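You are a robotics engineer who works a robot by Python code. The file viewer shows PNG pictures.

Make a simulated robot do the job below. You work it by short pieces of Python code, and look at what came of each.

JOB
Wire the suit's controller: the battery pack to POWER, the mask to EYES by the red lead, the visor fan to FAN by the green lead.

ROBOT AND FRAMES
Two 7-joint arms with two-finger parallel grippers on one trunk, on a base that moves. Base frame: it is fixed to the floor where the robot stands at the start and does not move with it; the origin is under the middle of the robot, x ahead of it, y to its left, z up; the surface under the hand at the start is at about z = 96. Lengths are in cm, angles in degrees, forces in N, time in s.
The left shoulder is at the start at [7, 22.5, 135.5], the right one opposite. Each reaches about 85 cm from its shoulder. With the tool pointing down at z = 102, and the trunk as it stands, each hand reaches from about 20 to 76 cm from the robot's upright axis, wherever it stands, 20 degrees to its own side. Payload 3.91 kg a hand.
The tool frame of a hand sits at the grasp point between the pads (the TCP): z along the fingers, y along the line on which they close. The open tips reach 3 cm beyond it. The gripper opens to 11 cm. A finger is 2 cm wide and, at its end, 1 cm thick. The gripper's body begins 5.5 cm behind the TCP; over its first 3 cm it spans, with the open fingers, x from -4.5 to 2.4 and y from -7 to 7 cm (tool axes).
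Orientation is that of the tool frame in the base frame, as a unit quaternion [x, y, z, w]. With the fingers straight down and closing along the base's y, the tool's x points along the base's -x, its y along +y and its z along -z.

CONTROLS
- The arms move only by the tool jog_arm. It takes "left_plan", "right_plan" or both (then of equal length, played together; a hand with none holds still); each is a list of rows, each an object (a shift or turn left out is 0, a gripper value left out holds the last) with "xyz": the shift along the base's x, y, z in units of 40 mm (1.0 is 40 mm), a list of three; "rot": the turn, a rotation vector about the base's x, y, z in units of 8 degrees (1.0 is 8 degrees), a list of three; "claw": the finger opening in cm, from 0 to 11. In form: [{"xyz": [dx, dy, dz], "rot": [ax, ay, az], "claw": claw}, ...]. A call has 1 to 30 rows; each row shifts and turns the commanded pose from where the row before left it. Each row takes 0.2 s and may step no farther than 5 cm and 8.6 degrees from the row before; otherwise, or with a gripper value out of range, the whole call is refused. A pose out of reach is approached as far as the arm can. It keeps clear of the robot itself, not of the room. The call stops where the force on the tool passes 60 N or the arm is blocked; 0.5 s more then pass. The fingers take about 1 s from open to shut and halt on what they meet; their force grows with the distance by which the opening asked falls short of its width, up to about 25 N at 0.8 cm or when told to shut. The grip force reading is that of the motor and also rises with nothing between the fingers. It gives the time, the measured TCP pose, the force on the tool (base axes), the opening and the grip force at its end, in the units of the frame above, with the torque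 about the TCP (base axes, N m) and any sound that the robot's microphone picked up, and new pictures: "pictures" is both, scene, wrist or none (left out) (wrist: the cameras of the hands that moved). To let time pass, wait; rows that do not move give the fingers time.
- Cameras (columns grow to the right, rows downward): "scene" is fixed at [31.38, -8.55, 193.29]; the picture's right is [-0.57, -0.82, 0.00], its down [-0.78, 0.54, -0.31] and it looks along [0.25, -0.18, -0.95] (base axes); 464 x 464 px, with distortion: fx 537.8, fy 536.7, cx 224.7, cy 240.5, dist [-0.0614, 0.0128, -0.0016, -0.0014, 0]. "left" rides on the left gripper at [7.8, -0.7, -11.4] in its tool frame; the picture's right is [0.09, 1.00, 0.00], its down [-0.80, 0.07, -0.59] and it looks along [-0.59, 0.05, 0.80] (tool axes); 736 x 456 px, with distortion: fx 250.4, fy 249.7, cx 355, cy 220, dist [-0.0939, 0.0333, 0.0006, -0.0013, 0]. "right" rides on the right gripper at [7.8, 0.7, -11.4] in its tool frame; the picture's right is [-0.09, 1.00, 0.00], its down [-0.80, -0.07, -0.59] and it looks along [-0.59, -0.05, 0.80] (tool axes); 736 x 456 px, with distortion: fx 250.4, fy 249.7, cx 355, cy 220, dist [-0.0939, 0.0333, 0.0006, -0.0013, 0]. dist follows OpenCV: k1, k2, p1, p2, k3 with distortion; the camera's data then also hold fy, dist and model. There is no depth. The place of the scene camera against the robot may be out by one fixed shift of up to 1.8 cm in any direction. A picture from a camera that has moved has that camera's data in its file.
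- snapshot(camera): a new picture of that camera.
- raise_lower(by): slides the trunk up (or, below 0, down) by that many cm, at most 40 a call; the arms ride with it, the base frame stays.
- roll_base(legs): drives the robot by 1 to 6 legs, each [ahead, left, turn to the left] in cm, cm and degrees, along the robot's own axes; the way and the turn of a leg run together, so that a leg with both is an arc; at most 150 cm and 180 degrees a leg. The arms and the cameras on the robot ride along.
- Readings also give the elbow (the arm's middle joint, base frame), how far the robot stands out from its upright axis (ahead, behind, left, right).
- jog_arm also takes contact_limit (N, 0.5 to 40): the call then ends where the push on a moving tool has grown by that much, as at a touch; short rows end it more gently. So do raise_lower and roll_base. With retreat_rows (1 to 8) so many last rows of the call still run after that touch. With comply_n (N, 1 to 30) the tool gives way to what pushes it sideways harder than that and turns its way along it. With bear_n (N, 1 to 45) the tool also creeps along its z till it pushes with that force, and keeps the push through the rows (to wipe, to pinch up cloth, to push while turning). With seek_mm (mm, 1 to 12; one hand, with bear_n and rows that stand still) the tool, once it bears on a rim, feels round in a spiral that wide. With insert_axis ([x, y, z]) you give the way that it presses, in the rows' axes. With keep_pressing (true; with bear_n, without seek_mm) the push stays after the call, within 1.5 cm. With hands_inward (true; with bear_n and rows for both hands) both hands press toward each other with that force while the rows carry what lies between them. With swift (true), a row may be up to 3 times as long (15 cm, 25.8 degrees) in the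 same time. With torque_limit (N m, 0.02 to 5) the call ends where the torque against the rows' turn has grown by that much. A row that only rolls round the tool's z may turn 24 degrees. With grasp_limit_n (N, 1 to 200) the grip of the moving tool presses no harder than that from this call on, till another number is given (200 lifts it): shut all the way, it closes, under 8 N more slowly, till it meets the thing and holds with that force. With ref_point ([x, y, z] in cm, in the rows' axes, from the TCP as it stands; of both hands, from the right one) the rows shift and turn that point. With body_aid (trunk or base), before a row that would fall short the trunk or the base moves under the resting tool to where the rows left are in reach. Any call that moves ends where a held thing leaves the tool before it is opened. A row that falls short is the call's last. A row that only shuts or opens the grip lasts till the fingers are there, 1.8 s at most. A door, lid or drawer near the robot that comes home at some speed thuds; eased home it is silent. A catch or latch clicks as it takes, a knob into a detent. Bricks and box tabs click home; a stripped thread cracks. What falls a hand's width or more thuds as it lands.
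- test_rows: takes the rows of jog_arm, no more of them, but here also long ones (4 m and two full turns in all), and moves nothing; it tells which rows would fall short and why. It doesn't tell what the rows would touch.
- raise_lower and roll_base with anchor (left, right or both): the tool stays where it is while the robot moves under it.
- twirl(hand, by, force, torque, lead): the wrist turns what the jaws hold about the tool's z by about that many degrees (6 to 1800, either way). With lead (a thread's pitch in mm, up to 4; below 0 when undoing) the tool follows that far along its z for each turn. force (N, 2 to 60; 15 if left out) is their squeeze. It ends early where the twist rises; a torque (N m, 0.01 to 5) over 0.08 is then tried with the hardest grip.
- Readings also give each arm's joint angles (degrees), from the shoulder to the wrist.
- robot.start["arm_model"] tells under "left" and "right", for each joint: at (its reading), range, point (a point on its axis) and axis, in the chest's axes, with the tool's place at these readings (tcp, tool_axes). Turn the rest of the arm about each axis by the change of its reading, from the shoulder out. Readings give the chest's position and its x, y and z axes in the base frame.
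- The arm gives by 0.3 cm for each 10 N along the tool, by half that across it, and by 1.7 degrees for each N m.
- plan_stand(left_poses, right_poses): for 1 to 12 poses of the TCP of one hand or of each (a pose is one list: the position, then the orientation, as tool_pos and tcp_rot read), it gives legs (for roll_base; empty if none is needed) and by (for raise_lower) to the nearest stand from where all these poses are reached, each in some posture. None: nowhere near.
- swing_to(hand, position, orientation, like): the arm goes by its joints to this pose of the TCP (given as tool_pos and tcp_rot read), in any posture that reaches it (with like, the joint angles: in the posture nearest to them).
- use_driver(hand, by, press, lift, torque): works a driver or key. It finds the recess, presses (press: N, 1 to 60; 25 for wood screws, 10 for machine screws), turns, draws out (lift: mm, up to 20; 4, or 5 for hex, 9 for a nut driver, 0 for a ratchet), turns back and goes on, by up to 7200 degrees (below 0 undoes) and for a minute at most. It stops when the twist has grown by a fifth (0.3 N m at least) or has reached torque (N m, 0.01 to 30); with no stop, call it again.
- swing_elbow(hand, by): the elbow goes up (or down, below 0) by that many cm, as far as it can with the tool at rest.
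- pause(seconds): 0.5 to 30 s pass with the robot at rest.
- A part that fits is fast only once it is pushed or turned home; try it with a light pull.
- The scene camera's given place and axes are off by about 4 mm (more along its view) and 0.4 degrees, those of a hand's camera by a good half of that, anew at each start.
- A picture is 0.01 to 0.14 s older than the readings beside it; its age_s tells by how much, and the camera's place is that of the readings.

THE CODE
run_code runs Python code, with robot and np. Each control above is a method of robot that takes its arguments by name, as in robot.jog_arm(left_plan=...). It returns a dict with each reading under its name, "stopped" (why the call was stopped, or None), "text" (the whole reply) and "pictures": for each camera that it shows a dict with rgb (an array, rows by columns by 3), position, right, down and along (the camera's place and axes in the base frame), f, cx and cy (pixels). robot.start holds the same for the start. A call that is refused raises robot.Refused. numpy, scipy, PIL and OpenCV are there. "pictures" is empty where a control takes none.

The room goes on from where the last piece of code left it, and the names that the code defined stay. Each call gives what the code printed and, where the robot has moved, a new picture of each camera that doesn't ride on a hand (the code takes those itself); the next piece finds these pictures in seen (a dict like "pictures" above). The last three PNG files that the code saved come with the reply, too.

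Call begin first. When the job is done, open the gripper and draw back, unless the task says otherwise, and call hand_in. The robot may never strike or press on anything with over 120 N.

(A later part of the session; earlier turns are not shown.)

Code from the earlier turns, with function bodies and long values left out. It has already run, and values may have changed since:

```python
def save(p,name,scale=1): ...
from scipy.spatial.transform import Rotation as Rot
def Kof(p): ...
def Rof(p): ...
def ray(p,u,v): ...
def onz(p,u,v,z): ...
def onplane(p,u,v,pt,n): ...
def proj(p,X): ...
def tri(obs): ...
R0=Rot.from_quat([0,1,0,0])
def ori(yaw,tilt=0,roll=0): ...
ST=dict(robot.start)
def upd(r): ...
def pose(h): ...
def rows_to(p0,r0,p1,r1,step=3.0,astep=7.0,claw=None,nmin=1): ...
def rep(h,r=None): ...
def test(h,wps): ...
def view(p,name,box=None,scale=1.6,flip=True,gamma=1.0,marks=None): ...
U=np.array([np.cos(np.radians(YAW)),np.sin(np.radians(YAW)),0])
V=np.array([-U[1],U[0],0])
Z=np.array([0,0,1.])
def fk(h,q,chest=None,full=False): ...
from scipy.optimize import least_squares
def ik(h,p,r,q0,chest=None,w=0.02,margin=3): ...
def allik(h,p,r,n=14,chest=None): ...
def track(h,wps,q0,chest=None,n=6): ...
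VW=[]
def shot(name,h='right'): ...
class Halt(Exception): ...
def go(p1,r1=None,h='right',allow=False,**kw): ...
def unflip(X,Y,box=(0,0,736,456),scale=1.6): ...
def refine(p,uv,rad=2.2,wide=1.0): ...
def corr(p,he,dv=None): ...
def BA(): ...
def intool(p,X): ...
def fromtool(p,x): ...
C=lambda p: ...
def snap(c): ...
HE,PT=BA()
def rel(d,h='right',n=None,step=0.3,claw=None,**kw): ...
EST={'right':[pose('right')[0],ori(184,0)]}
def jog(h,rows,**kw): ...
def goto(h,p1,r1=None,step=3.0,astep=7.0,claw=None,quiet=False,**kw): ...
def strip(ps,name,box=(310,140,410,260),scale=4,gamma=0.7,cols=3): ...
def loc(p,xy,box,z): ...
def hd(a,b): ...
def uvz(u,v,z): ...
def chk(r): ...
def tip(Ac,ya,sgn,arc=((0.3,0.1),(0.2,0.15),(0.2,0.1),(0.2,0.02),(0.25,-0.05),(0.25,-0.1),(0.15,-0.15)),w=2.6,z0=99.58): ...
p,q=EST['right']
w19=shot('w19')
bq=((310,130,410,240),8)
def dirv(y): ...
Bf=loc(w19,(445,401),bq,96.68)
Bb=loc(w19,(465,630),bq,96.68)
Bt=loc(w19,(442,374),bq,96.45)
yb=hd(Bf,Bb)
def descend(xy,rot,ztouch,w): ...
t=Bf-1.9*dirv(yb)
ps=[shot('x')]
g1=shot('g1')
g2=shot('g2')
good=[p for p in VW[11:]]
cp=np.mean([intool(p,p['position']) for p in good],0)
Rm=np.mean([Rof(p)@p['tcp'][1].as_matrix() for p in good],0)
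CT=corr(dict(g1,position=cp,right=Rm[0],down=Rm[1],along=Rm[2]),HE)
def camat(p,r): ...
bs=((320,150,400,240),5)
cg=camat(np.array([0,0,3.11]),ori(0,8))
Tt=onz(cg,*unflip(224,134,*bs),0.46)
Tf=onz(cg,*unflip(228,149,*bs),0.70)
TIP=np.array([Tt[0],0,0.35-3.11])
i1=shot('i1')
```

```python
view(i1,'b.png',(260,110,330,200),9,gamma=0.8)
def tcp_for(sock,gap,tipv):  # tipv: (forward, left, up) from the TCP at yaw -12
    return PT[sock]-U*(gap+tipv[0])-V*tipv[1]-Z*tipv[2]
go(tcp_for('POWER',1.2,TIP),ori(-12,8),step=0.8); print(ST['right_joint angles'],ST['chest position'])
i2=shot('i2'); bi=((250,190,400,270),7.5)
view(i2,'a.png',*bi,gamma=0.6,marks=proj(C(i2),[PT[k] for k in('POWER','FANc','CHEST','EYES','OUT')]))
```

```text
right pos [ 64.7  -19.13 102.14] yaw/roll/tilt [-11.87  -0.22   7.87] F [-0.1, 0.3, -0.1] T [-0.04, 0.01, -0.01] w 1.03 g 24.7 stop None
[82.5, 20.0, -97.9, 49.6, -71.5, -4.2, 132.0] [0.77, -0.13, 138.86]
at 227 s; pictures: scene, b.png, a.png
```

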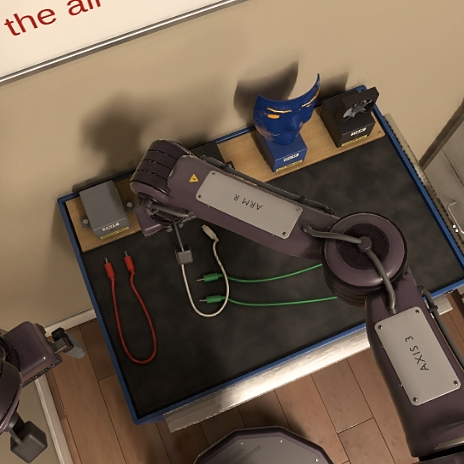

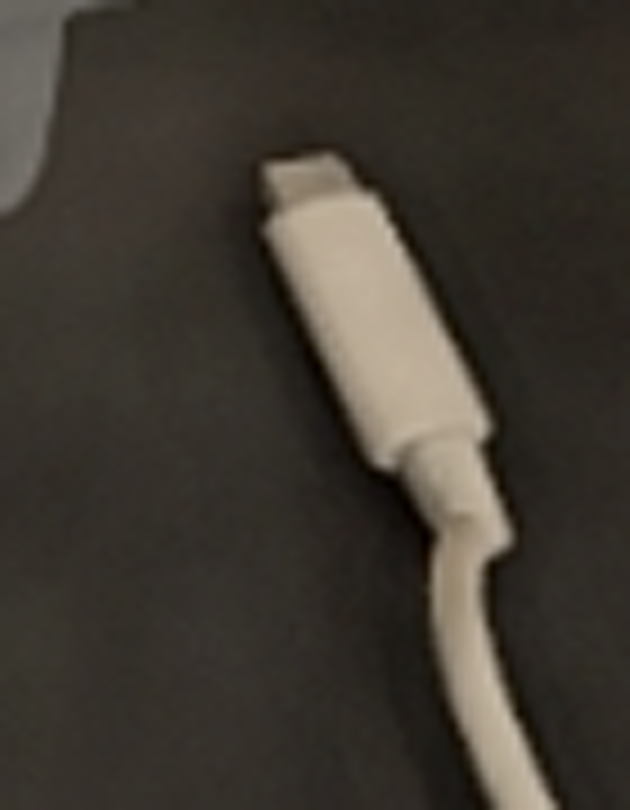

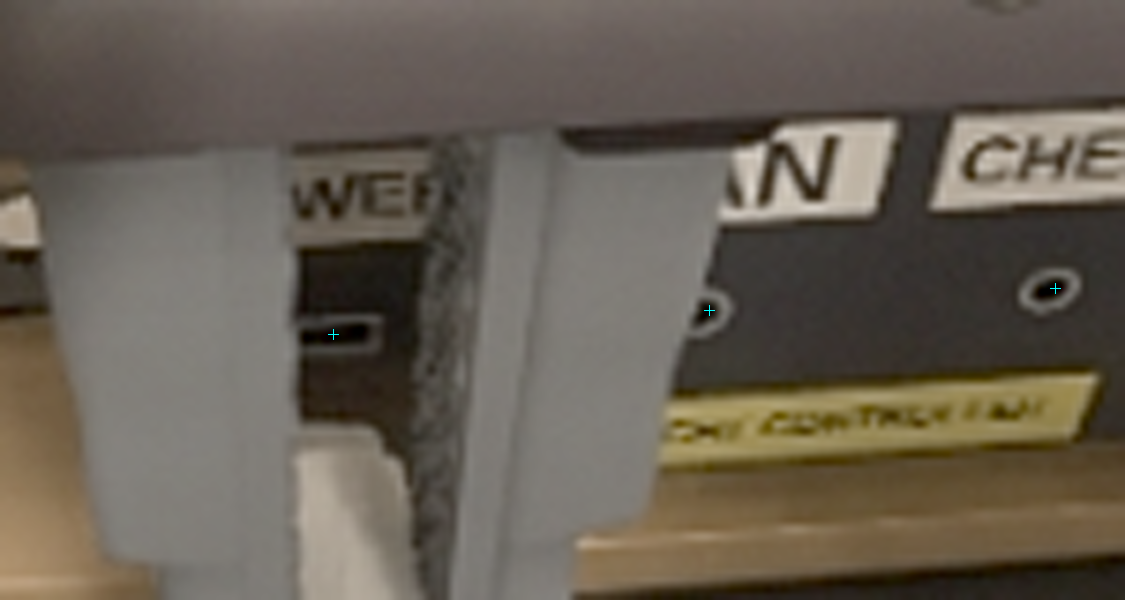

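```python
def localize(p,names,extra=None,verbose=True):
    p0,r0=EST['right']; cam=camat(p0,r0); obs=[]
    for k in names:
        uv0=proj(cam,PT[k])[0]; flat=k in('OUT','POWER')
        uv=refine(p,uv0,3.2,2.6 if flat else 1); uv=refine(p,uv,2.6,3.2 if flat else 1); obs.append((PT[k],uv))
    if extra: obs+=extra
    def f(x):
        c=camat(p0+x[:3],Rot.from_rotvec(np.radians(x[3:]))*r0)
        return np.r_[np.concatenate([(proj(c,X)[0]-uv)/0.4 for X,uv in obs]),x[:3]/0.15,x[3:]/0.25]
    s=least_squares(f,np.zeros(6)); x=s.x
    if verbose: print('  loc shift',x,'res',s.fun[:2*len(obs)]*0.4)
    return p0+x[:3],Rot.from_rotvec(np.radians(x[3:]))*r0
def tiperr(p,sock,names,tipv,tilt,extra=None):
    pp,rr=localize(p,names,extra)
    t=pp+rr.apply(ori(0,tilt).inv().apply(tipv)); e=PT[sock]-t
    e=np.array([e@U,e@V,e[2]]); print('  socket - tip (u,v,z):',e); return e
ex=[(PT['POWER']-V*0.43,unflip(367,331,*bi))]
e=tiperr(i2,'POWER',['CHEST','EYES','OUT'],TIP,8)
e=tiperr(i2,'POWER',['CHEST','EYES','OUT'],TIP,8,ex)
jog('right',rel(U*(e[0]-0.4)+V*e[1]+Z*e[2],n=4),contact_limit=3)
i3=shot('i3'); e=tiperr(i3,'POWER',['CHEST','EYES','OUT'],TIP,8)
view(i3,'a.png',(325,190,385,250),14,gamma=0.6)
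```

```text
loc shift [-0.11  0.02 -0.02 -0.15  0.05  0.13] res [ 0.03 -0.02 -0.06  0.1   0.02 -0.12]
  socket - tip (u,v,z): [1.32 0.01 0.03]
  loc shift [-0.11  0.02 -0.02 -0.15  0.05  0.13] res [ 0.03  0.01 -0.06  0.14  0.02 -0.08 -0.01 -0.11]
  socket - tip (u,v,z): [1.32 0.01 0.03]
  loc shift [-0.15  0.09 -0.13 -0.13  0.07  0.18] res [ 0.05 -0.05 -0.03  0.1   0.01 -0.16]
  socket - tip (u,v,z): [ 0.34  0.01 -0.16]
at 229 s; pictures: scene, a.png
```

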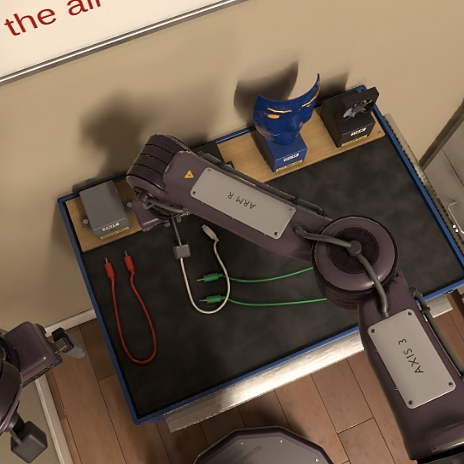

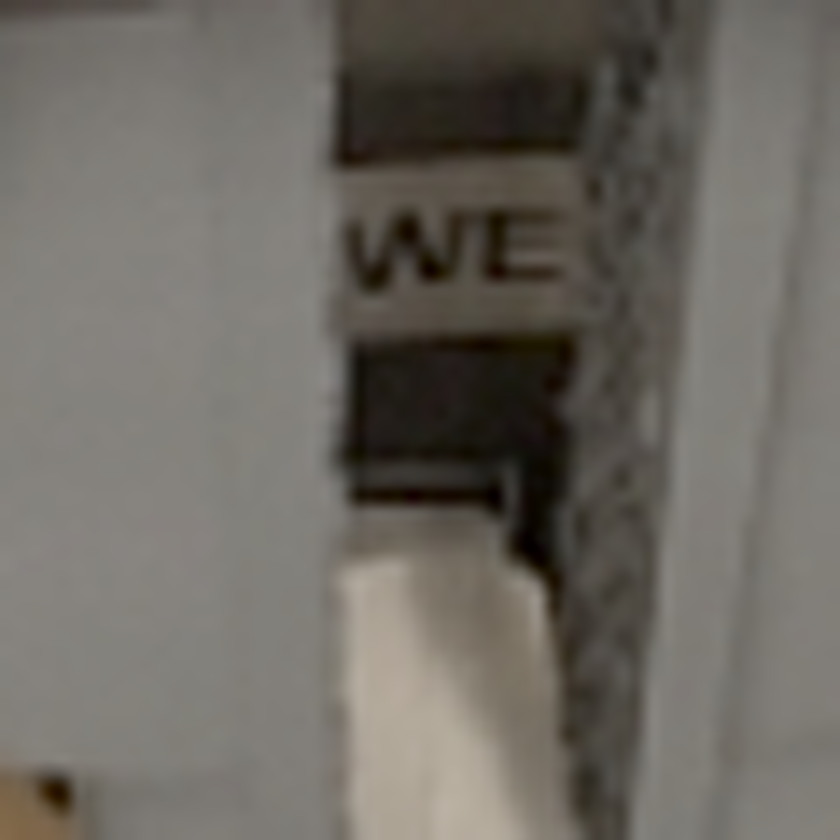

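```python
jog('right',rel(V*e[1]+Z*e[2]*0.8,n=2))
i3=shot('i3'); e=tiperr(i3,'POWER',['CHEST','EYES','OUT'],TIP,8)
r=jog('right',rel(U*1.2,n=20),contact_limit=4); rep('right')
i4=shot('i4'); e=tiperr(i4,'POWER',['CHEST','EYES','OUT'],TIP,8)
strip([i3,i4],'a.png',box=(330,190,380,250),scale=11,gamma=0.6)
```

```text
loc shift [-0.14  0.09 -0.04 -0.11  0.05  0.14] res [ 0.03 -0.06 -0.04  0.11  0.03 -0.12]
  socket - tip (u,v,z): [ 0.33  0.01 -0.14]
right pos [ 65.91 -19.21 102.36] yaw/roll/tilt [-11.87  -0.22   7.87] F [-2.9, -0.2, 2.6] T [-0.01, -0.01, 0.01] w 1.04 g 25.0 stop stopped in row 6 (right hand): the force on the tool changed by as much as was asked; the commanded pose now lies on the row's line, as far along as the tool got
  loc shift [-0.14 -0.08 -0.04 -0.23  0.07  0.14] res [ 0.06 -0.1  -0.1   0.2  -0.03 -0.14]
  socket - tip (u,v,z): [ 0.15 -0.07 -0.15]
at 231 s; pictures: scene, a.png
```

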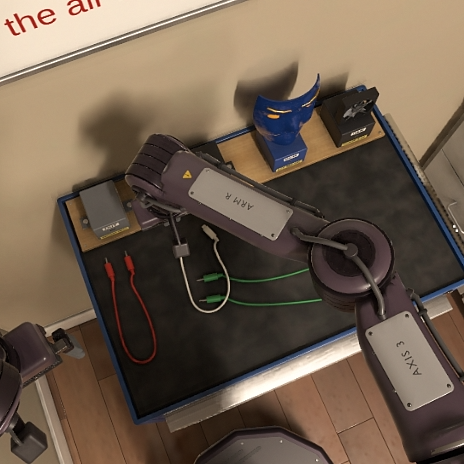

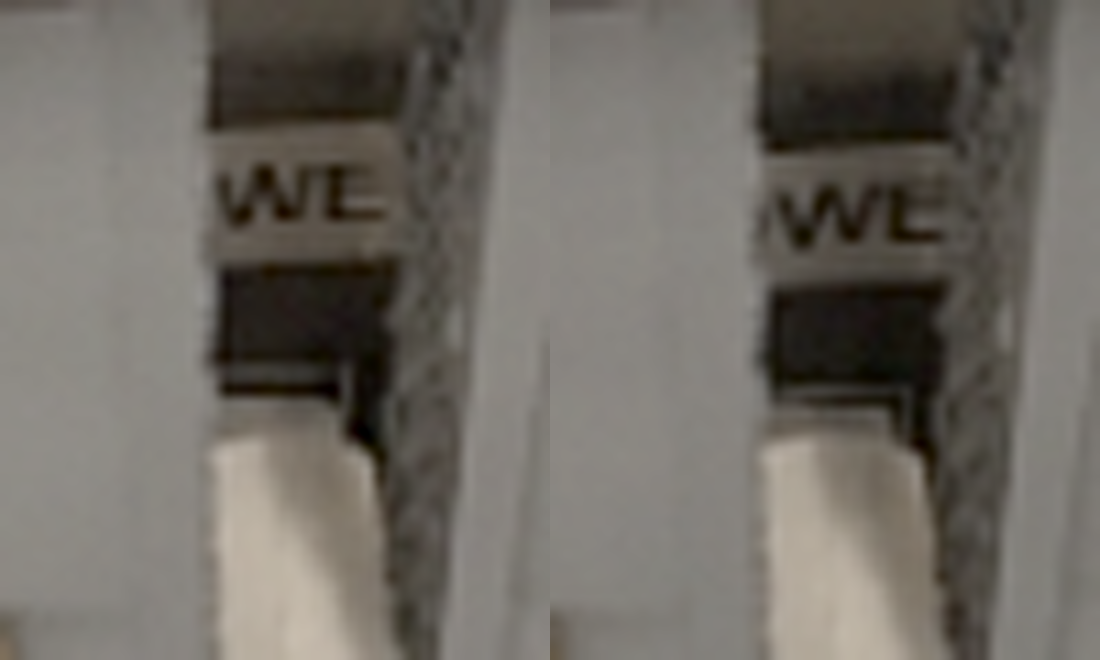

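```python
p_before=pose('right')[0]
r=jog('right',[{'xyz':[0,0,0]}]*5,bear_n=18,seek_mm=2.5,insert_axis=[float(x) for x in U]); 
print('\n'.join(l for l in r['text'].split('\n') if not l.startswith('left')))
print('moved',(pose('right')[0]-p_before)@np.array([U,V,Z]).T)
i5=shot('i5'); e=tiperr(i5,'POWER',['CHEST','EYES','OUT'],TIP,8)
strip([i4,i5],'a.png',box=(330,190,380,250),scale=11,gamma=0.6)
l2=snap('left'); view(l2,'b.png',(190,130,310,250),8,flip=False,gamma=0.7)
```

```text
time: 248.4
right_tool_pos: [65.97, -19.47, 102.24]
right_tcp_rot: [0.109, 0.992, 0.0, 0.057]
right_force: [-7.7, 0.1, 1.8]
right_mean force: [-8.0, 1.28, 0.67]
right_wrist_torque: [-0.08, 0.14, -0.03]
right_grip_width: 1.04
right_finger_force: 25.0
right_joint angles: [81.8, 14.7, -96.4, 37.2, -72.8, -1.6, 125.9]
right_elbow: [36.0, -28.2, 134.35]
right joints allow a turn about the tool's z of: [60.0, -330.0]
the right tool went since the first touch: [0.18, -0.09, 0.0]
trunk travel left (down, up): [-88.4, 5.6]
robot x, y, heading: [0.04, -0.08, -0.0]
stands out: [70.1, 26.5, 38.7, 34.9]
chest position: [0.46, -0.04, 138.96]
chest axes: [[1.0, -0.0002, -0.0033], [0.0002, 1.0, 0.0001], [0.0033, -0.0001, 1.0]]
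stops so far: 1
moved [ 0.11 -0.24 -0.12]
  loc shift [ 0.06  0.04  0.07 -0.09  0.    0.07] res [ 0.13 -0.04 -0.1   0.11 -0.   -0.03]
  socket - tip (u,v,z): [-0.07 -0.01 -0.07]
at 248 s; pictures: scene, a.png, b.png
```

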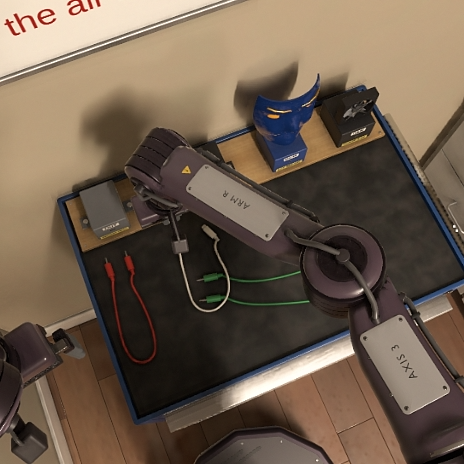

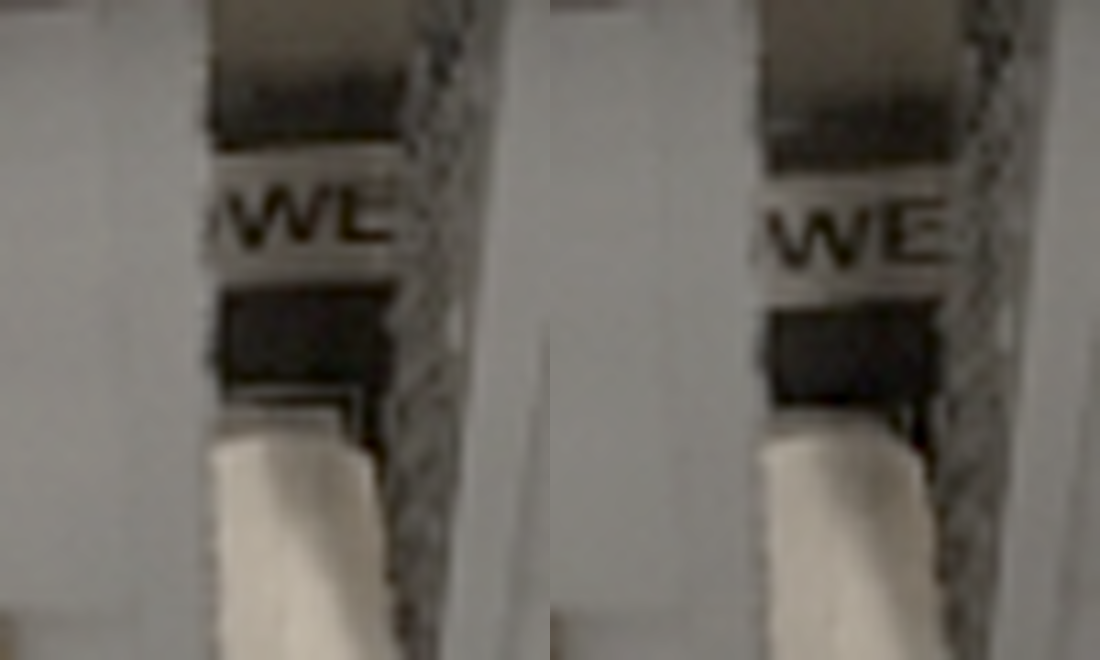

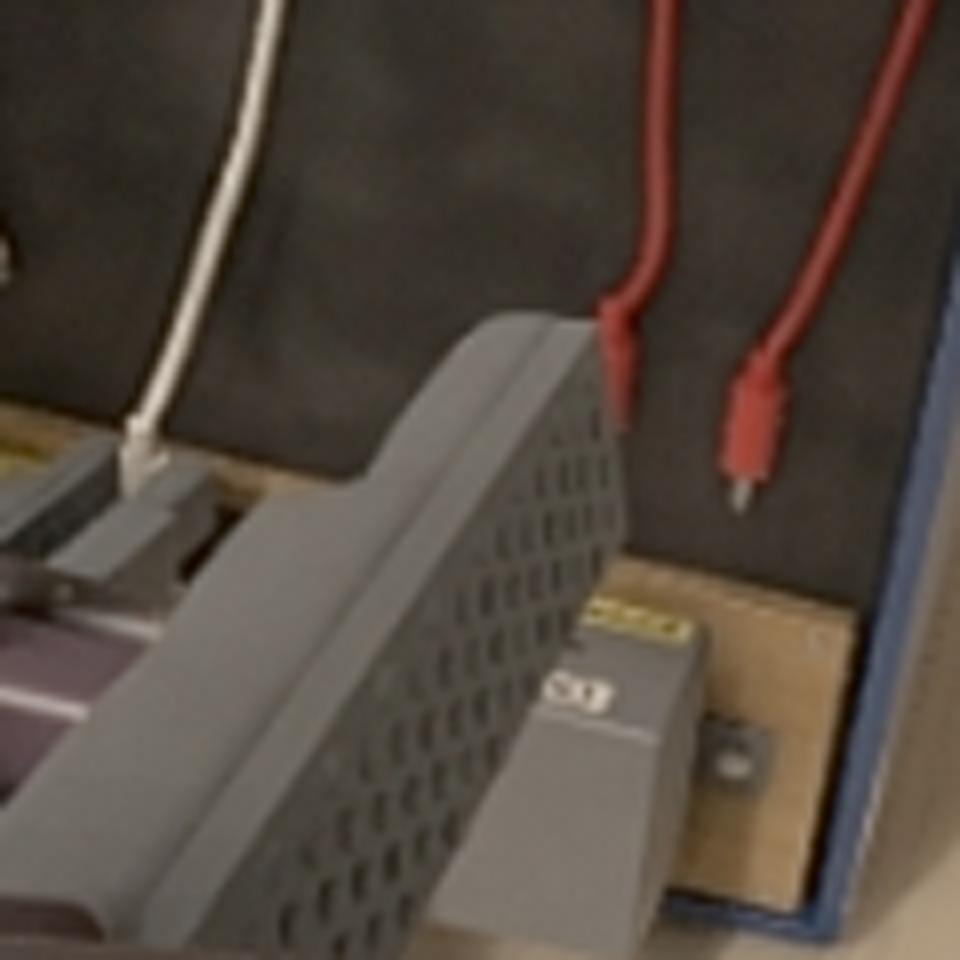

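```python
def brief(r): print('\n'.join(l for l in r['text'].split('\n') if not l.startswith(('left','chest a','stands','robot x','trunk','right_elbow','right joints','time','right_tcp'))))
UL=[float(x) for x in U]
p_before=pose('right')[0]
r=jog('right',[{'xyz':[0,0,0]}]*10,bear_n=18,insert_axis=UL); brief(r)
print('moved',(pose('right')[0]-p_before)@np.array([U,V,Z]).T)
i6=shot('i6'); e=tiperr(i6,'POWER',['CHEST','EYES','OUT'],TIP,8)
strip([i5,i6],'a.png',box=(330,190,380,250),scale=11,gamma=0.6)
```

```text
right_tool_pos: [66.2, -19.48, 102.34]
right_force: [-16.4, 1.4, 2.7]
right_mean force: [-15.26, 1.28, 2.78]
right_wrist_torque: [-0.08, 0.42, -0.05]
right_grip_width: 1.04
right_finger_force: 25.5
right_joint angles: [81.9, 11.2, -97.6, 31.1, -73.5, 0.1, 123.4]
chest position: [0.28, 0.05, 138.9]
stops so far: 1
moved [0.23 0.04 0.1 ]
  loc shift [-0.01  0.09  0.01 -0.06  0.01  0.17] res [-0.05  0.12  0.06 -0.02  0.04 -0.1 ]
  socket - tip (u,v,z): [-0.18 -0.03 -0.09]
at 251 s; pictures: scene, a.png
```

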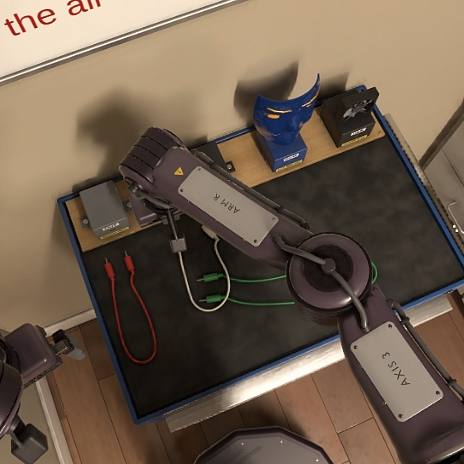

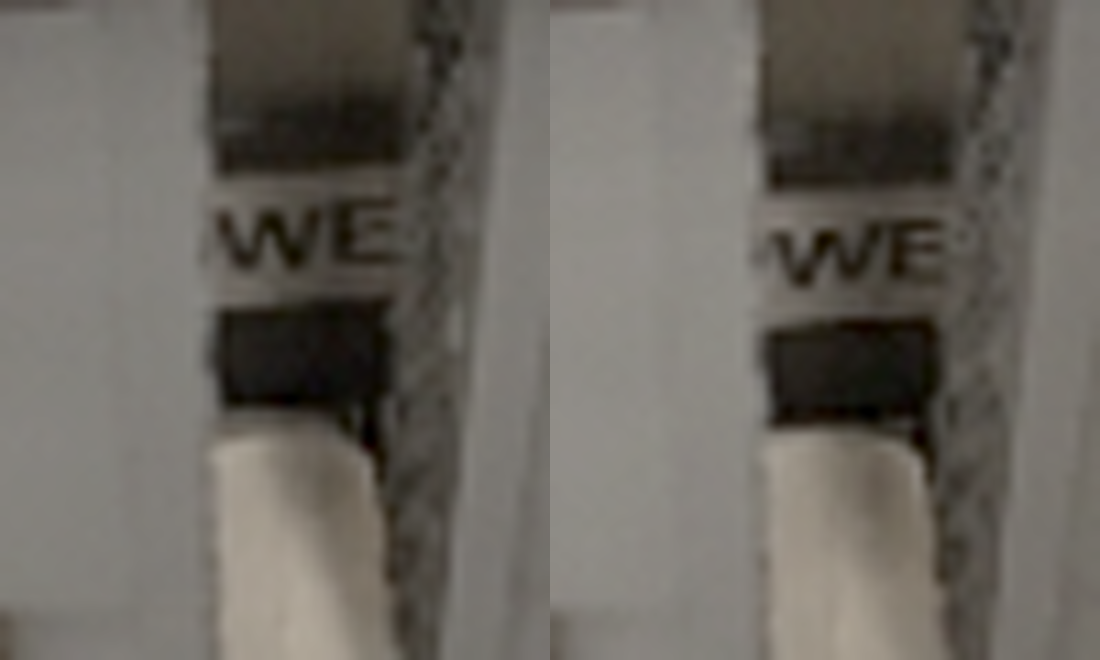

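```python
rep('right')
def tilt_now():
    e=(pose('right')[1]*R0.inv()).as_euler('ZXY',degrees=True); return np.array([e[0],e[1],-e[2]])
dt=8-tilt_now()[2]; print(dt)
tipw=U*TIP[0]+Z*TIP[2]
p_before=pose('right')[0]
rows=[{'rot':list(-V*dt/6/8)} for i in range(6)]+[{'xyz':[0,0,0]}]*6
r=jog('right',rows,bear_n=20,insert_axis=UL,ref_point=[float(x) for x in tipw]); brief(r); rep('right')
print('moved',(pose('right')[0]-p_before)@np.array([U,V,Z]).T)
EST['right']=list(pose('right'))
i7=shot('i7'); e=tiperr(i7,'POWER',['CHEST','EYES','OUT'],TIP,8)
strip([i6,i7],'a.png',box=(330,160,380,250),scale=10,gamma=0.6)
```

```text
right pos [ 66.2  -19.48 102.34] yaw/roll/tilt [-12.55  -0.4    5.81] F [-16.4, 1.4, 2.7] T [-0.08, 0.42, -0.05] w 1.04 g 25.5 stop None
2.1909902695548524
  NOTE ['heard: snap']
right_tool_pos: [66.28, -19.45, 102.31]
right_force: [-18.6, 1.4, 3.1]
right_mean force: [-18.66, 2.23, 3.29]
right_wrist_torque: [-0.1, 0.4, -0.02]
right_grip_width: 1.04
right_finger_force: 25.2
right_joint angles: [81.6, 14.1, -96.8, 36.6, -71.6, -3.0, 125.6]
chest position: [0.15, 0.02, 138.92]
heard: snap
stops so far: 1
right pos [ 66.28 -19.45 102.31] yaw/roll/tilt [-12.46  -0.47   8.35] F [-18.6, 1.4, 3.1] T [-0.1, 0.4, -0.02] w 1.04 g 25.2 stop None
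moved [ 0.07  0.05 -0.03]
  loc shift [ 0.04  0.03 -0.07 -0.06  0.01  0.12] res [-0.01  0.07  0.06 -0.01 -0.02 -0.08]
  socket - tip (u,v,z): [-0.44 -0.02 -0.09]
at 253 s; pictures: scene, a.png
```

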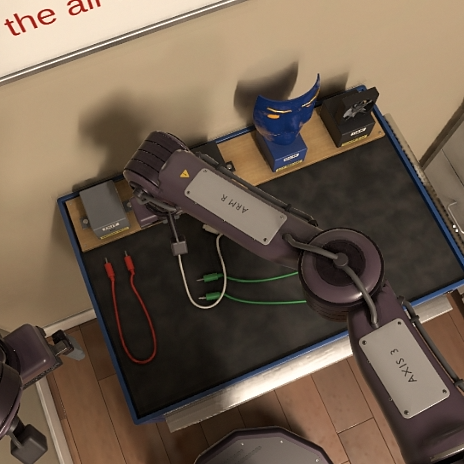

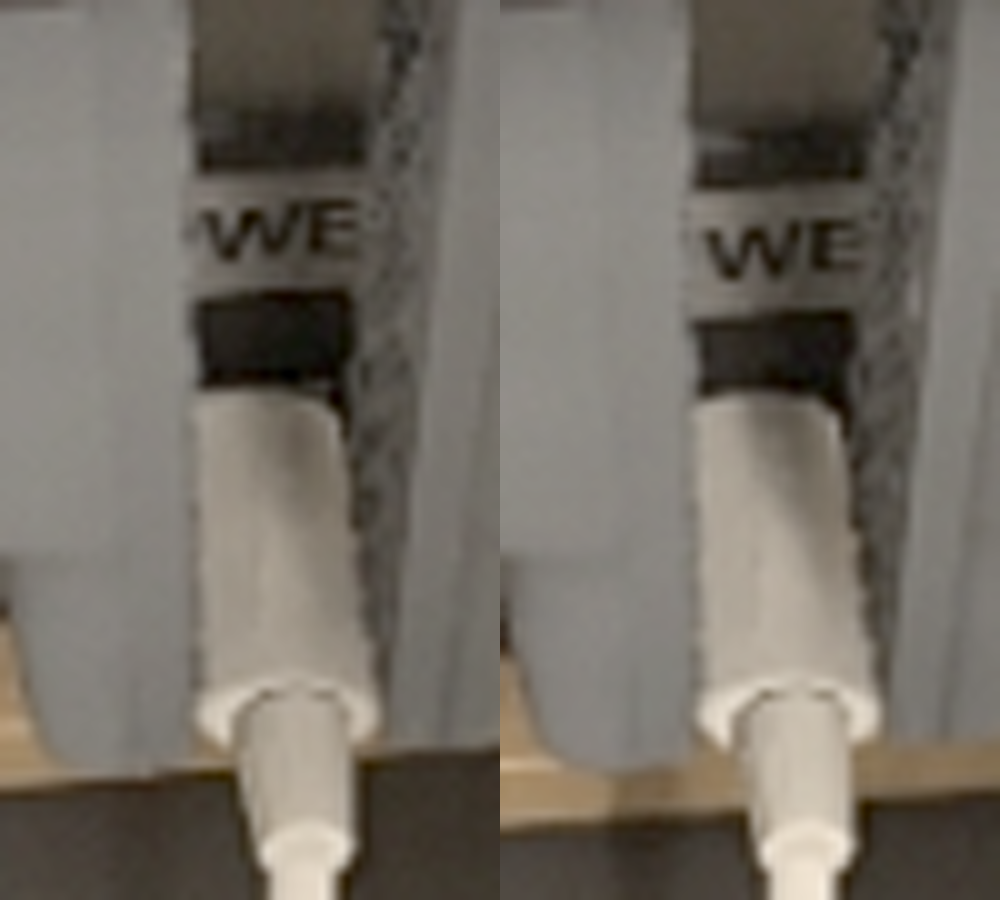

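```python
def meanF(s=0.8):
    r=upd(robot.pause(seconds=s)); f=np.array(ST['right_mean force']); return np.array([f@U,f@V,f[2]])
def relax(tipw,target=0.0,tilt0=None,n=6):
    for i in range(n):
        f=meanF(); print('  F(u,v,z)',f,'ori',tilt_now(),'pos',pose('right')[0])
        err=f-np.array([target,0,0])
        if np.abs(err).max()<1.3: break
        d=(U*err[0]*0.02+V*err[1]*0.015+Z*err[2]*0.02)
        rot=np.zeros(3) if tilt0 is None else -V*(tilt0-tilt_now()[2])*0.8
        jog('right',[{'xyz':list(d/2/4),'rot':list(rot/2/8)}]*2,ref_point=[float(x) for x in tipw])
relax(tipw,0,8)
```

```text
F(u,v,z) [-18.85  -1.8    3.2 ] ori [-12.34  -0.38   8.23] pos [ 66.28 -19.45 102.31]
  F(u,v,z) [-12.44  -1.44   0.65] ori [-12.59  -0.45   8.48] pos [ 66.28 -19.44 102.3 ]
  F(u,v,z) [-8.65 -0.93 -1.25] ori [-12.46  -0.51   8.01] pos [ 66.3  -19.46 102.32]
  F(u,v,z) [-5.38  0.19 -2.25] ori [-12.56  -0.26   8.1 ] pos [ 66.29 -19.46 102.31]
  F(u,v,z) [-3.66  0.8  -0.62] ori [-12.45  -0.12   8.44] pos [ 66.27 -19.47 102.3 ]
  F(u,v,z) [-2.29  0.47 -1.76] ori [-12.45  -0.11   8.55] pos [ 66.27 -19.46 102.3 ]
at 261 s; pictures: scene
```

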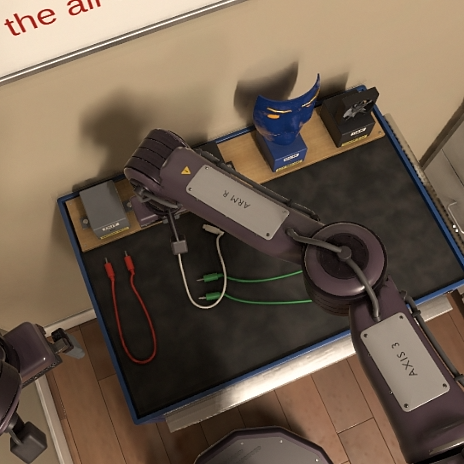

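```python
p0=pose('right')[0]
jog('right',rel(-U*0.25,n=3)); print(meanF(),(pose('right')[0]-p0)@U)
jog('right',rel(U*0.12,n=2)); print(meanF(),(pose('right')[0]-p0)@U)
jog('right',[{'claw':2.2}]); rep('right')
EST['right']=list(pose('right'))
jog('right',rel(-U*0.3+Z*0.3,n=2)+rel(-U*0.7+Z*3,n=5))
go(uvz(63,-7,105),ori(-12,15),claw=7); 
o1=shot('o1'); view(o1,'a.png',(240,80,440,250),5.5,gamma=0.7)
```

```text
[ 3.75  0.08 -0.55] -0.019562952014686122
[ 1.86 -0.54  0.51] -0.0216420689228633
right pos [ 66.26 -19.61 102.23] yaw/roll/tilt [-12.53   0.19   8.05] F [0.1, -0.3, 0.2] T [0.01, 0.01, 0.01] w 2.16 g 0.2 stop None
right pos [ 60.05 -20.01 105.17] yaw/roll/tilt [-12.02   0.18  14.89] F [-0.3, 0.1, 0.0] T [-0.01, -0.04, 0.02] w 6.96 g 0.0 stop None
at 270 s; pictures: scene, a.png
```

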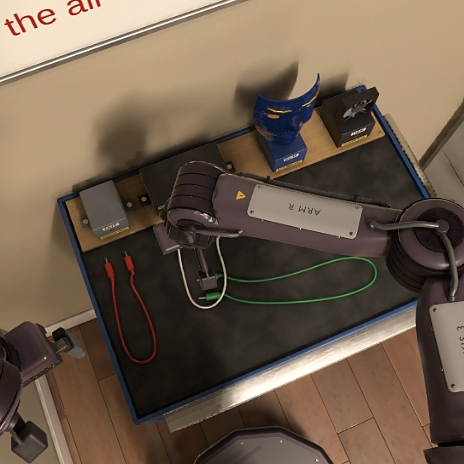

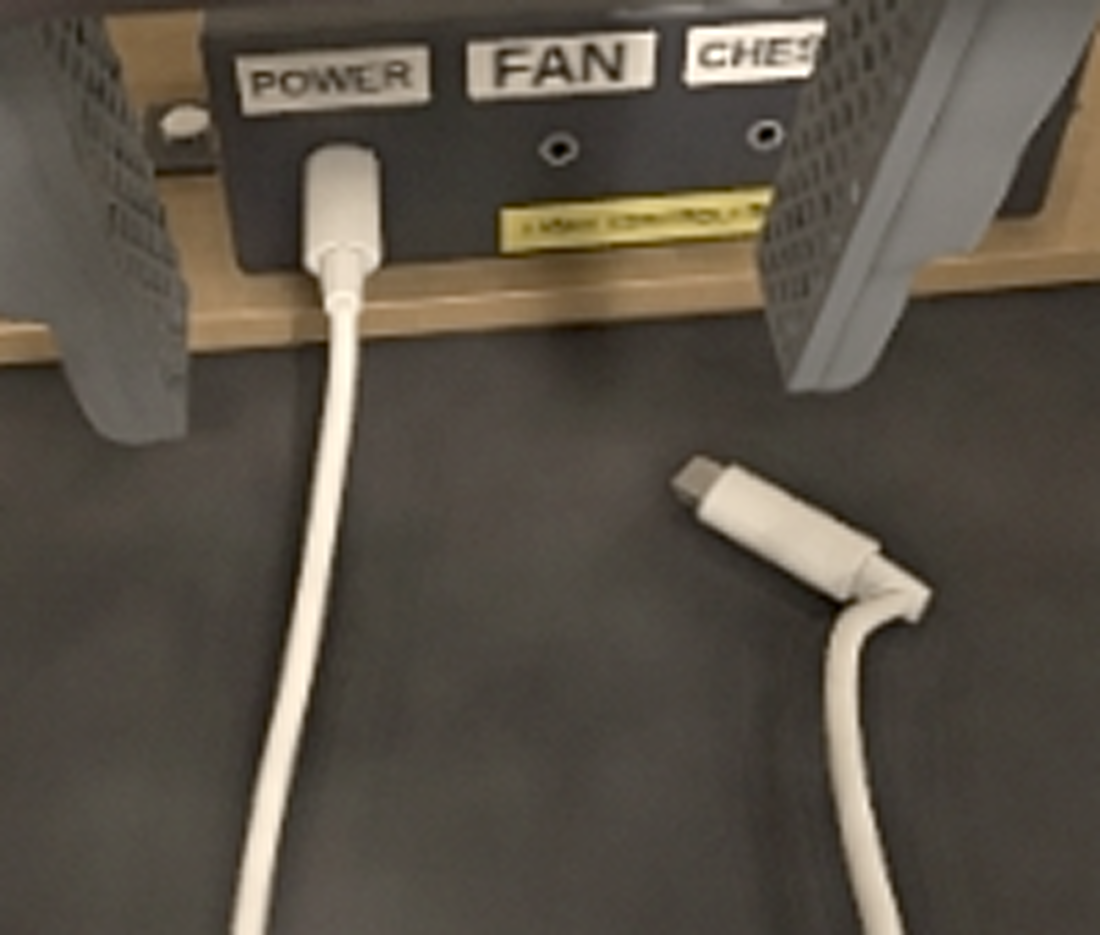

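```python
bo=((240,80,440,250),5.5)
Af=loc(o1,(718,492),bo,96.6);Ab=loc(o1,(862,570),bo,96.6); ya=hd(Af,Ab); print(Af,Ab,ya,Af@U,Af@V)
t=Af-2.2*dirv(ya)
go([t[0],t[1],105],ori(ya,15),claw=4)
a1=shot('a1'); view(a1,'a.png',(300,100,420,230),7.5,gamma=0.7)
go([t[0]-2*dirv(ya)[0],t[1]-2*dirv(ya)[1],104],ori(ya,35),claw=4)
a2=shot('a2'); view(a2,'b.png',(300,100,420,230),7.5,gamma=0.7)
```

```text
[ 61.54 -24.31  96.6 ] [ 59.52 -25.74  96.6 ] 35.30377659375111 65.25210756166526 -10.983209203034471
right pos [ 59.81 -25.55 105.  ] yaw/roll/tilt [35.24  0.14 15.12] F [-0.8, -0.5, -0.4] T [0.03, 0.03, -0.02] w 3.99 g 0.0 stop None
right pos [ 58.12 -26.7  104.05] yaw/roll/tilt [35.24 -0.1  34.9 ] F [1.1, 0.2, -0.4] T [0.03, 0.01, 0.02] w 3.99 g 0.1 stop None
at 274 s; pictures: scene, a.png, b.png
```

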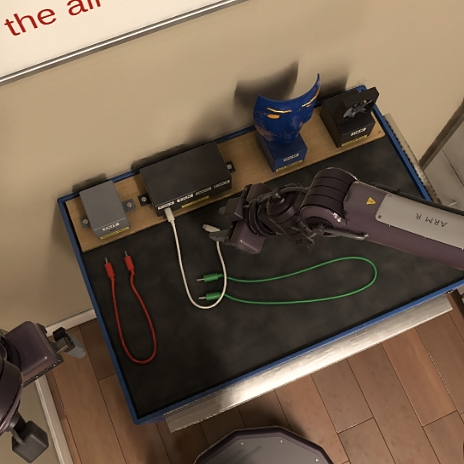

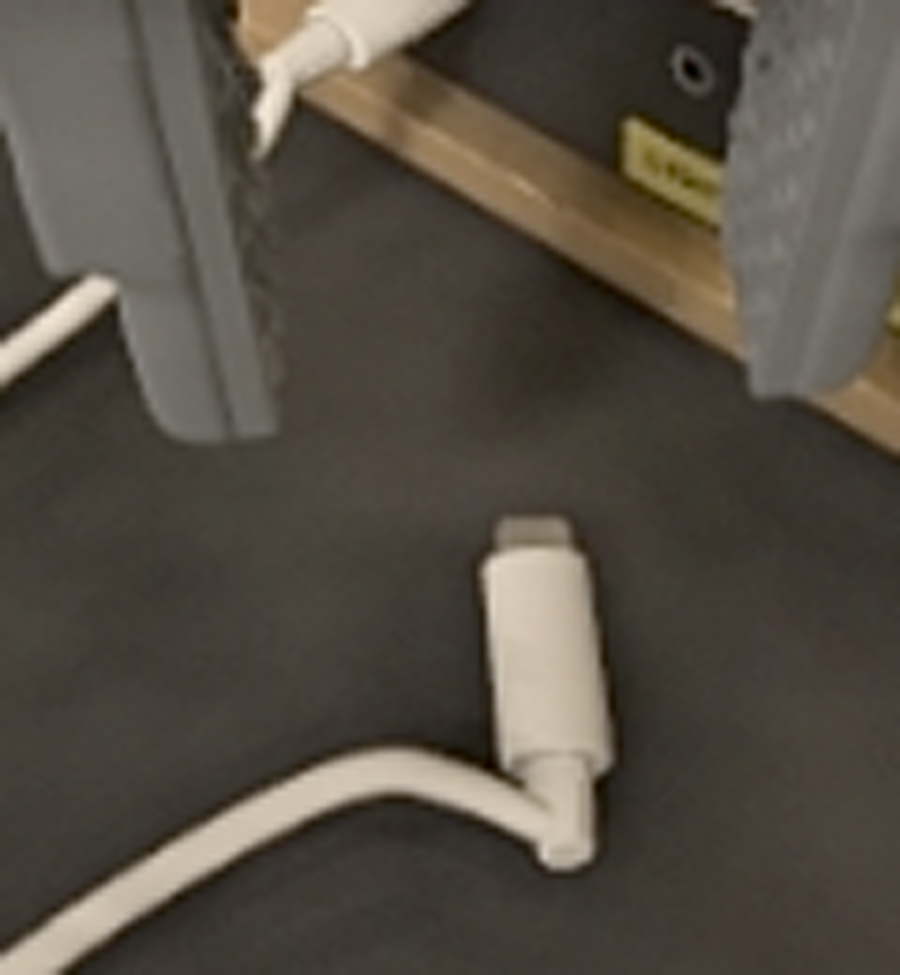

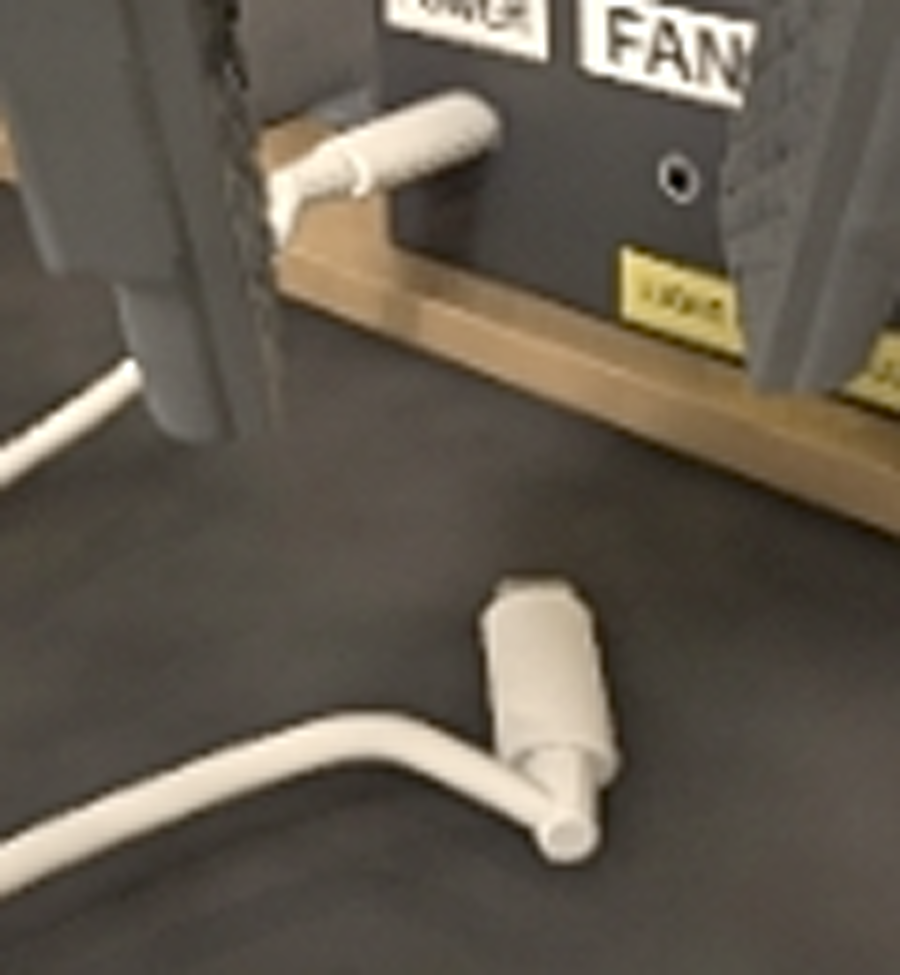

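```python
ba=((300,100,420,230),7.5)
def T2(x1,x2): return tri([(C(a1),*unflip(*x1,*ba)),(C(a2),*unflip(*x2,*ba))])
print('front top',T2((535,547),(535,592))); print('rear',T2((566,851),(568,835))); print('body back top',T2((555,752),(560,745))); print('arch',T2((390,770),(372,735)))
Af=loc(a1,(535,547),ba,96.68);Ab=loc(a1,(555,752),ba,96.68); ya=hd(Af,Ab); print(Af,Ab,ya)
pk=T2((390,770),(372,735))[0]; d=dirv(ya); l=np.array([-d[1],d[0],0]); print('arch rel front',(pk-Af)@d,(pk-Af)@l,pk[2])
for tl in (8,12,15):
    print(tl); t=tcp_for('OUT',-1.2,[2.4,0,-2.76]); test('right',[(uvz(62,-3,107),ori(-12,tl)),(t,ori(-12,tl+2))])
    q,e_=ik('right',t,ori(-12,tl),[82,14,-97,40,-70,-3,130]); print(np.round(q),e_)
```

```text
front top (array([ 61.81, -24.5 ,  96.65]), [array([-0.8,  0.1]), array([ 0.8, -0.1])])
rear (array([ 58.86, -26.51,  96.36]), [array([-1. ,  0.1]), array([ 1.1, -0.1])])
body back top (array([ 59.65, -25.97,  96.64]), [array([-1.2,  0.1]), array([ 1.3, -0.1])])
arch (array([ 58.3 , -24.78,  97.28]), [array([-0.5,  0. ]), array([ 0.5, -0. ])])
[ 61.75 -24.45  96.68] [ 59.58 -25.9   96.68] 33.80526891890043
arch rel front -3.0542835742823513 1.6439209325562882 97.27873843979317
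8
every row is in reach
[  83.  -12. -144.   16.  -55.   39.  151.] 0.5113935724182799
12
every row is in reach
[  84.  -10. -133.   20.  -58.   27.  147.] 0.040247020703764354
15
every row is in reach
[ 55.  -1. -25.  38. -45. -72.  75.] 0.0016311811094042194
at 274 s; pictures: scene
```

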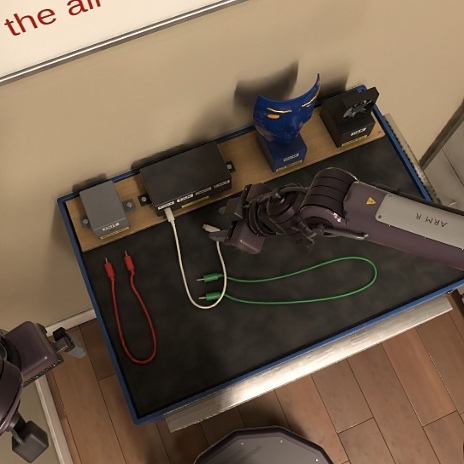

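```python
t=Af-2.15*dirv(ya)
go([t[0],t[1],102],ori(ya,15),claw=1.9)
go([t[0],t[1],100.6],ori(ya,15),claw=1.9,step=0.5)
a3=shot('a3'); view(a3,'a.png',*bq,gamma=0.7,marks=proj(C(a3),[Af,Ab]))
```

```text
right pos [ 59.77 -25.66 101.98] yaw/roll/tilt [33.65 -0.04 15.23] F [0.3, 0.1, 0.1] T [0.0, -0.01, 0.0] w 1.88 g 0.0 stop None
right pos [ 59.98 -25.59 100.39] yaw/roll/tilt [33.75 -0.07 14.87] F [-0.4, 0.6, -0.4] T [-0.03, -0.01, 0.0] w 1.88 g 0.1 stop None
at 276 s; pictures: scene, a.png
```

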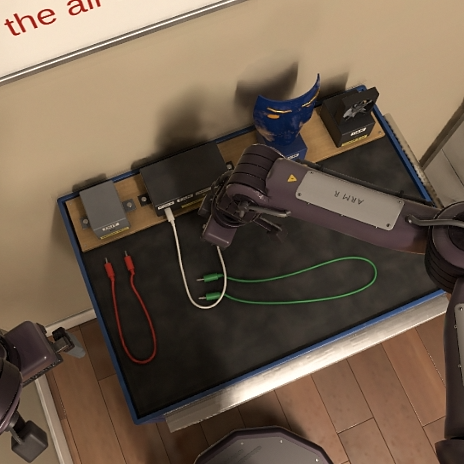

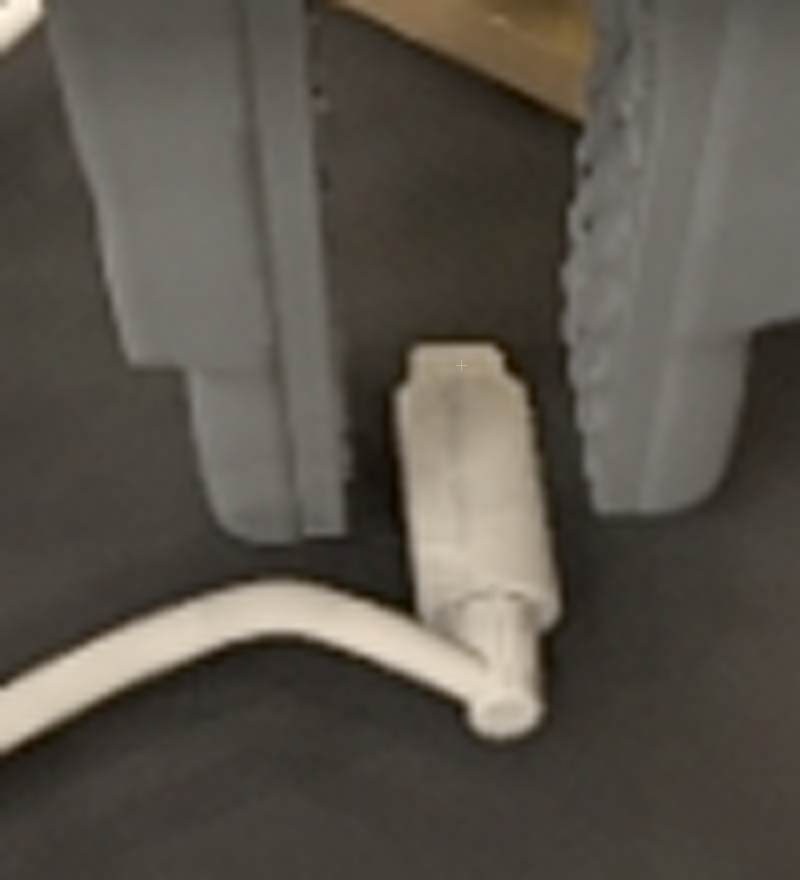

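```python
descend(t,ori(ya,15),99.14,1.9)
ps=[shot('x')]
jog('right',[{'claw':0},{'claw':0},{'claw':0}],grasp_limit_n=200); rep('right')
g1=shot('g1'); ps.append(g1)
jog('right',rel(Z*1.5,n=5)); rep('right'); g2=shot('g2'); ps.append(g2)
strip(ps,'a.png',box=(320,150,400,240),scale=5)
```

```text
right pos [ 60.06 -25.73  99.11] yaw/roll/tilt [33.74 -0.18 14.83] F [0.3, 0.0, 0.0] T [0.01, 0.05, 0.0] w 1.88 g 0.0 stop stopped in row 9 (right hand): the force on the tool changed by as much as was asked; the commanded pose now lies on the row's line, as far along as the tool got
right pos [ 60.06 -25.71  99.11] yaw/roll/tilt [33.87 -0.02 14.65] F [-0.6, 0.6, -0.6] T [0.01, 0.01, 0.05] w 1.05 g 25.0 stop None
right pos [ 59.99 -25.47 100.66] yaw/roll/tilt [33.86 -0.08 14.86] F [0.6, -0.9, -0.1] T [-0.02, -0.01, 0.02] w 1.05 g 25.0 stop None
at 284 s; pictures: scene, a.png
```

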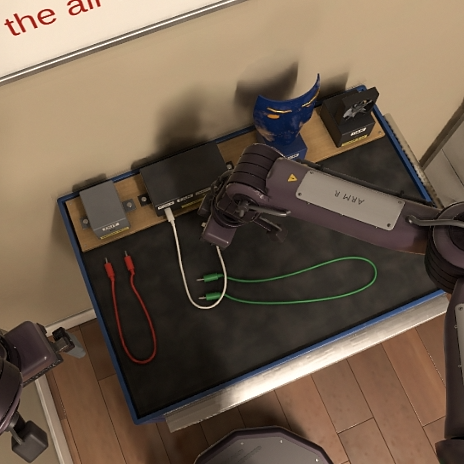

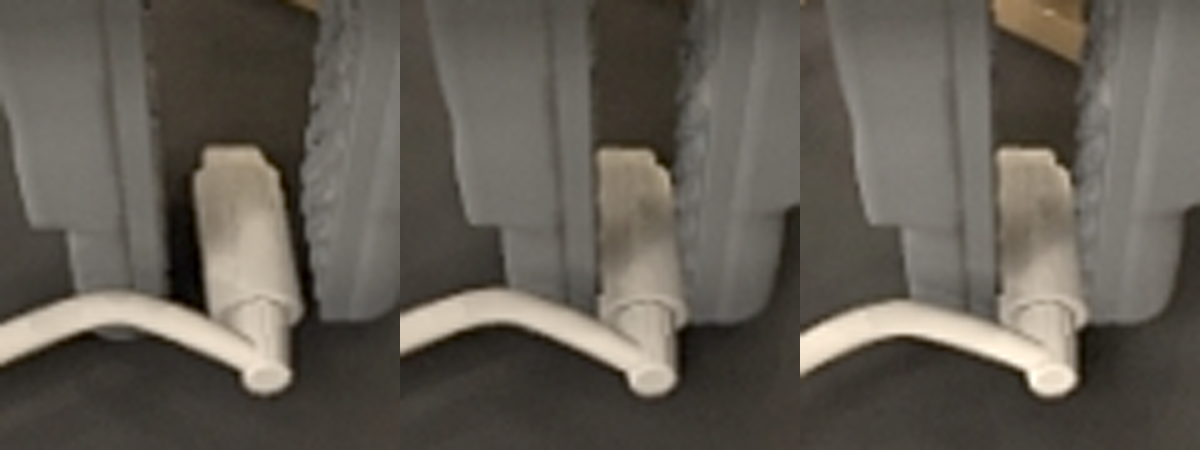

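```python
cg=camat(np.array([0,0,3.157]),ori(0,15))
Tt=onz(cg,*unflip(226,150,*bs),0.46); print(Tt)
TIP=np.array([Tt[0],0,0.35-3.157]); print(TIP)
go(uvz(62,-11,108),ori(10,15),step=1.0,astep=4)
go(uvz(62,-2,110),ori(-10,15),step=1.0,astep=4); print(ST['right_joint angles'])
go(uvz(64,5.5,105),ori(-12,15),step=1.0,astep=4); print(ST['right_joint angles'],ST['chest position'])
i1=shot('i1'); view(i1,'a.png',gamma=0.8)
l2=snap('left'); view(l2,'c.png',(130,20,350,230),4.5,flip=False,gamma=0.8)
```

```text
[ 2.68 -0.03  0.46]
[ 2.68  0.   -2.81]
right pos [ 58.28 -23.65 108.01] yaw/roll/tilt [10.17 -0.07 14.99] F [-0.6, 0.3, 0.0] T [0.01, -0.03, 0.0] w 1.05 g 25.1 stop None
right pos [ 60.32 -14.82 110.15] yaw/roll/tilt [-9.97 -0.19 15.01] F [-0.6, 0.0, -0.1] T [0.04, 0.02, 0.0] w 1.05 g 25.2 stop None
[89.0, 28.3, -95.2, 78.1, -76.7, -12.9, 149.1]
right pos [ 63.75  -7.79 105.2 ] yaw/roll/tilt [-12.06  -0.16  14.92] F [-0.3, 0.6, 0.2] T [0.01, 0.01, 0.01] w 1.05 g 24.8 stop None
[84.6, 11.5, -96.8, 57.3, -72.4, -13.1, 147.1] [0.71, 0.06, 138.88]
at 292 s; pictures: scene, a.png, c.png
```

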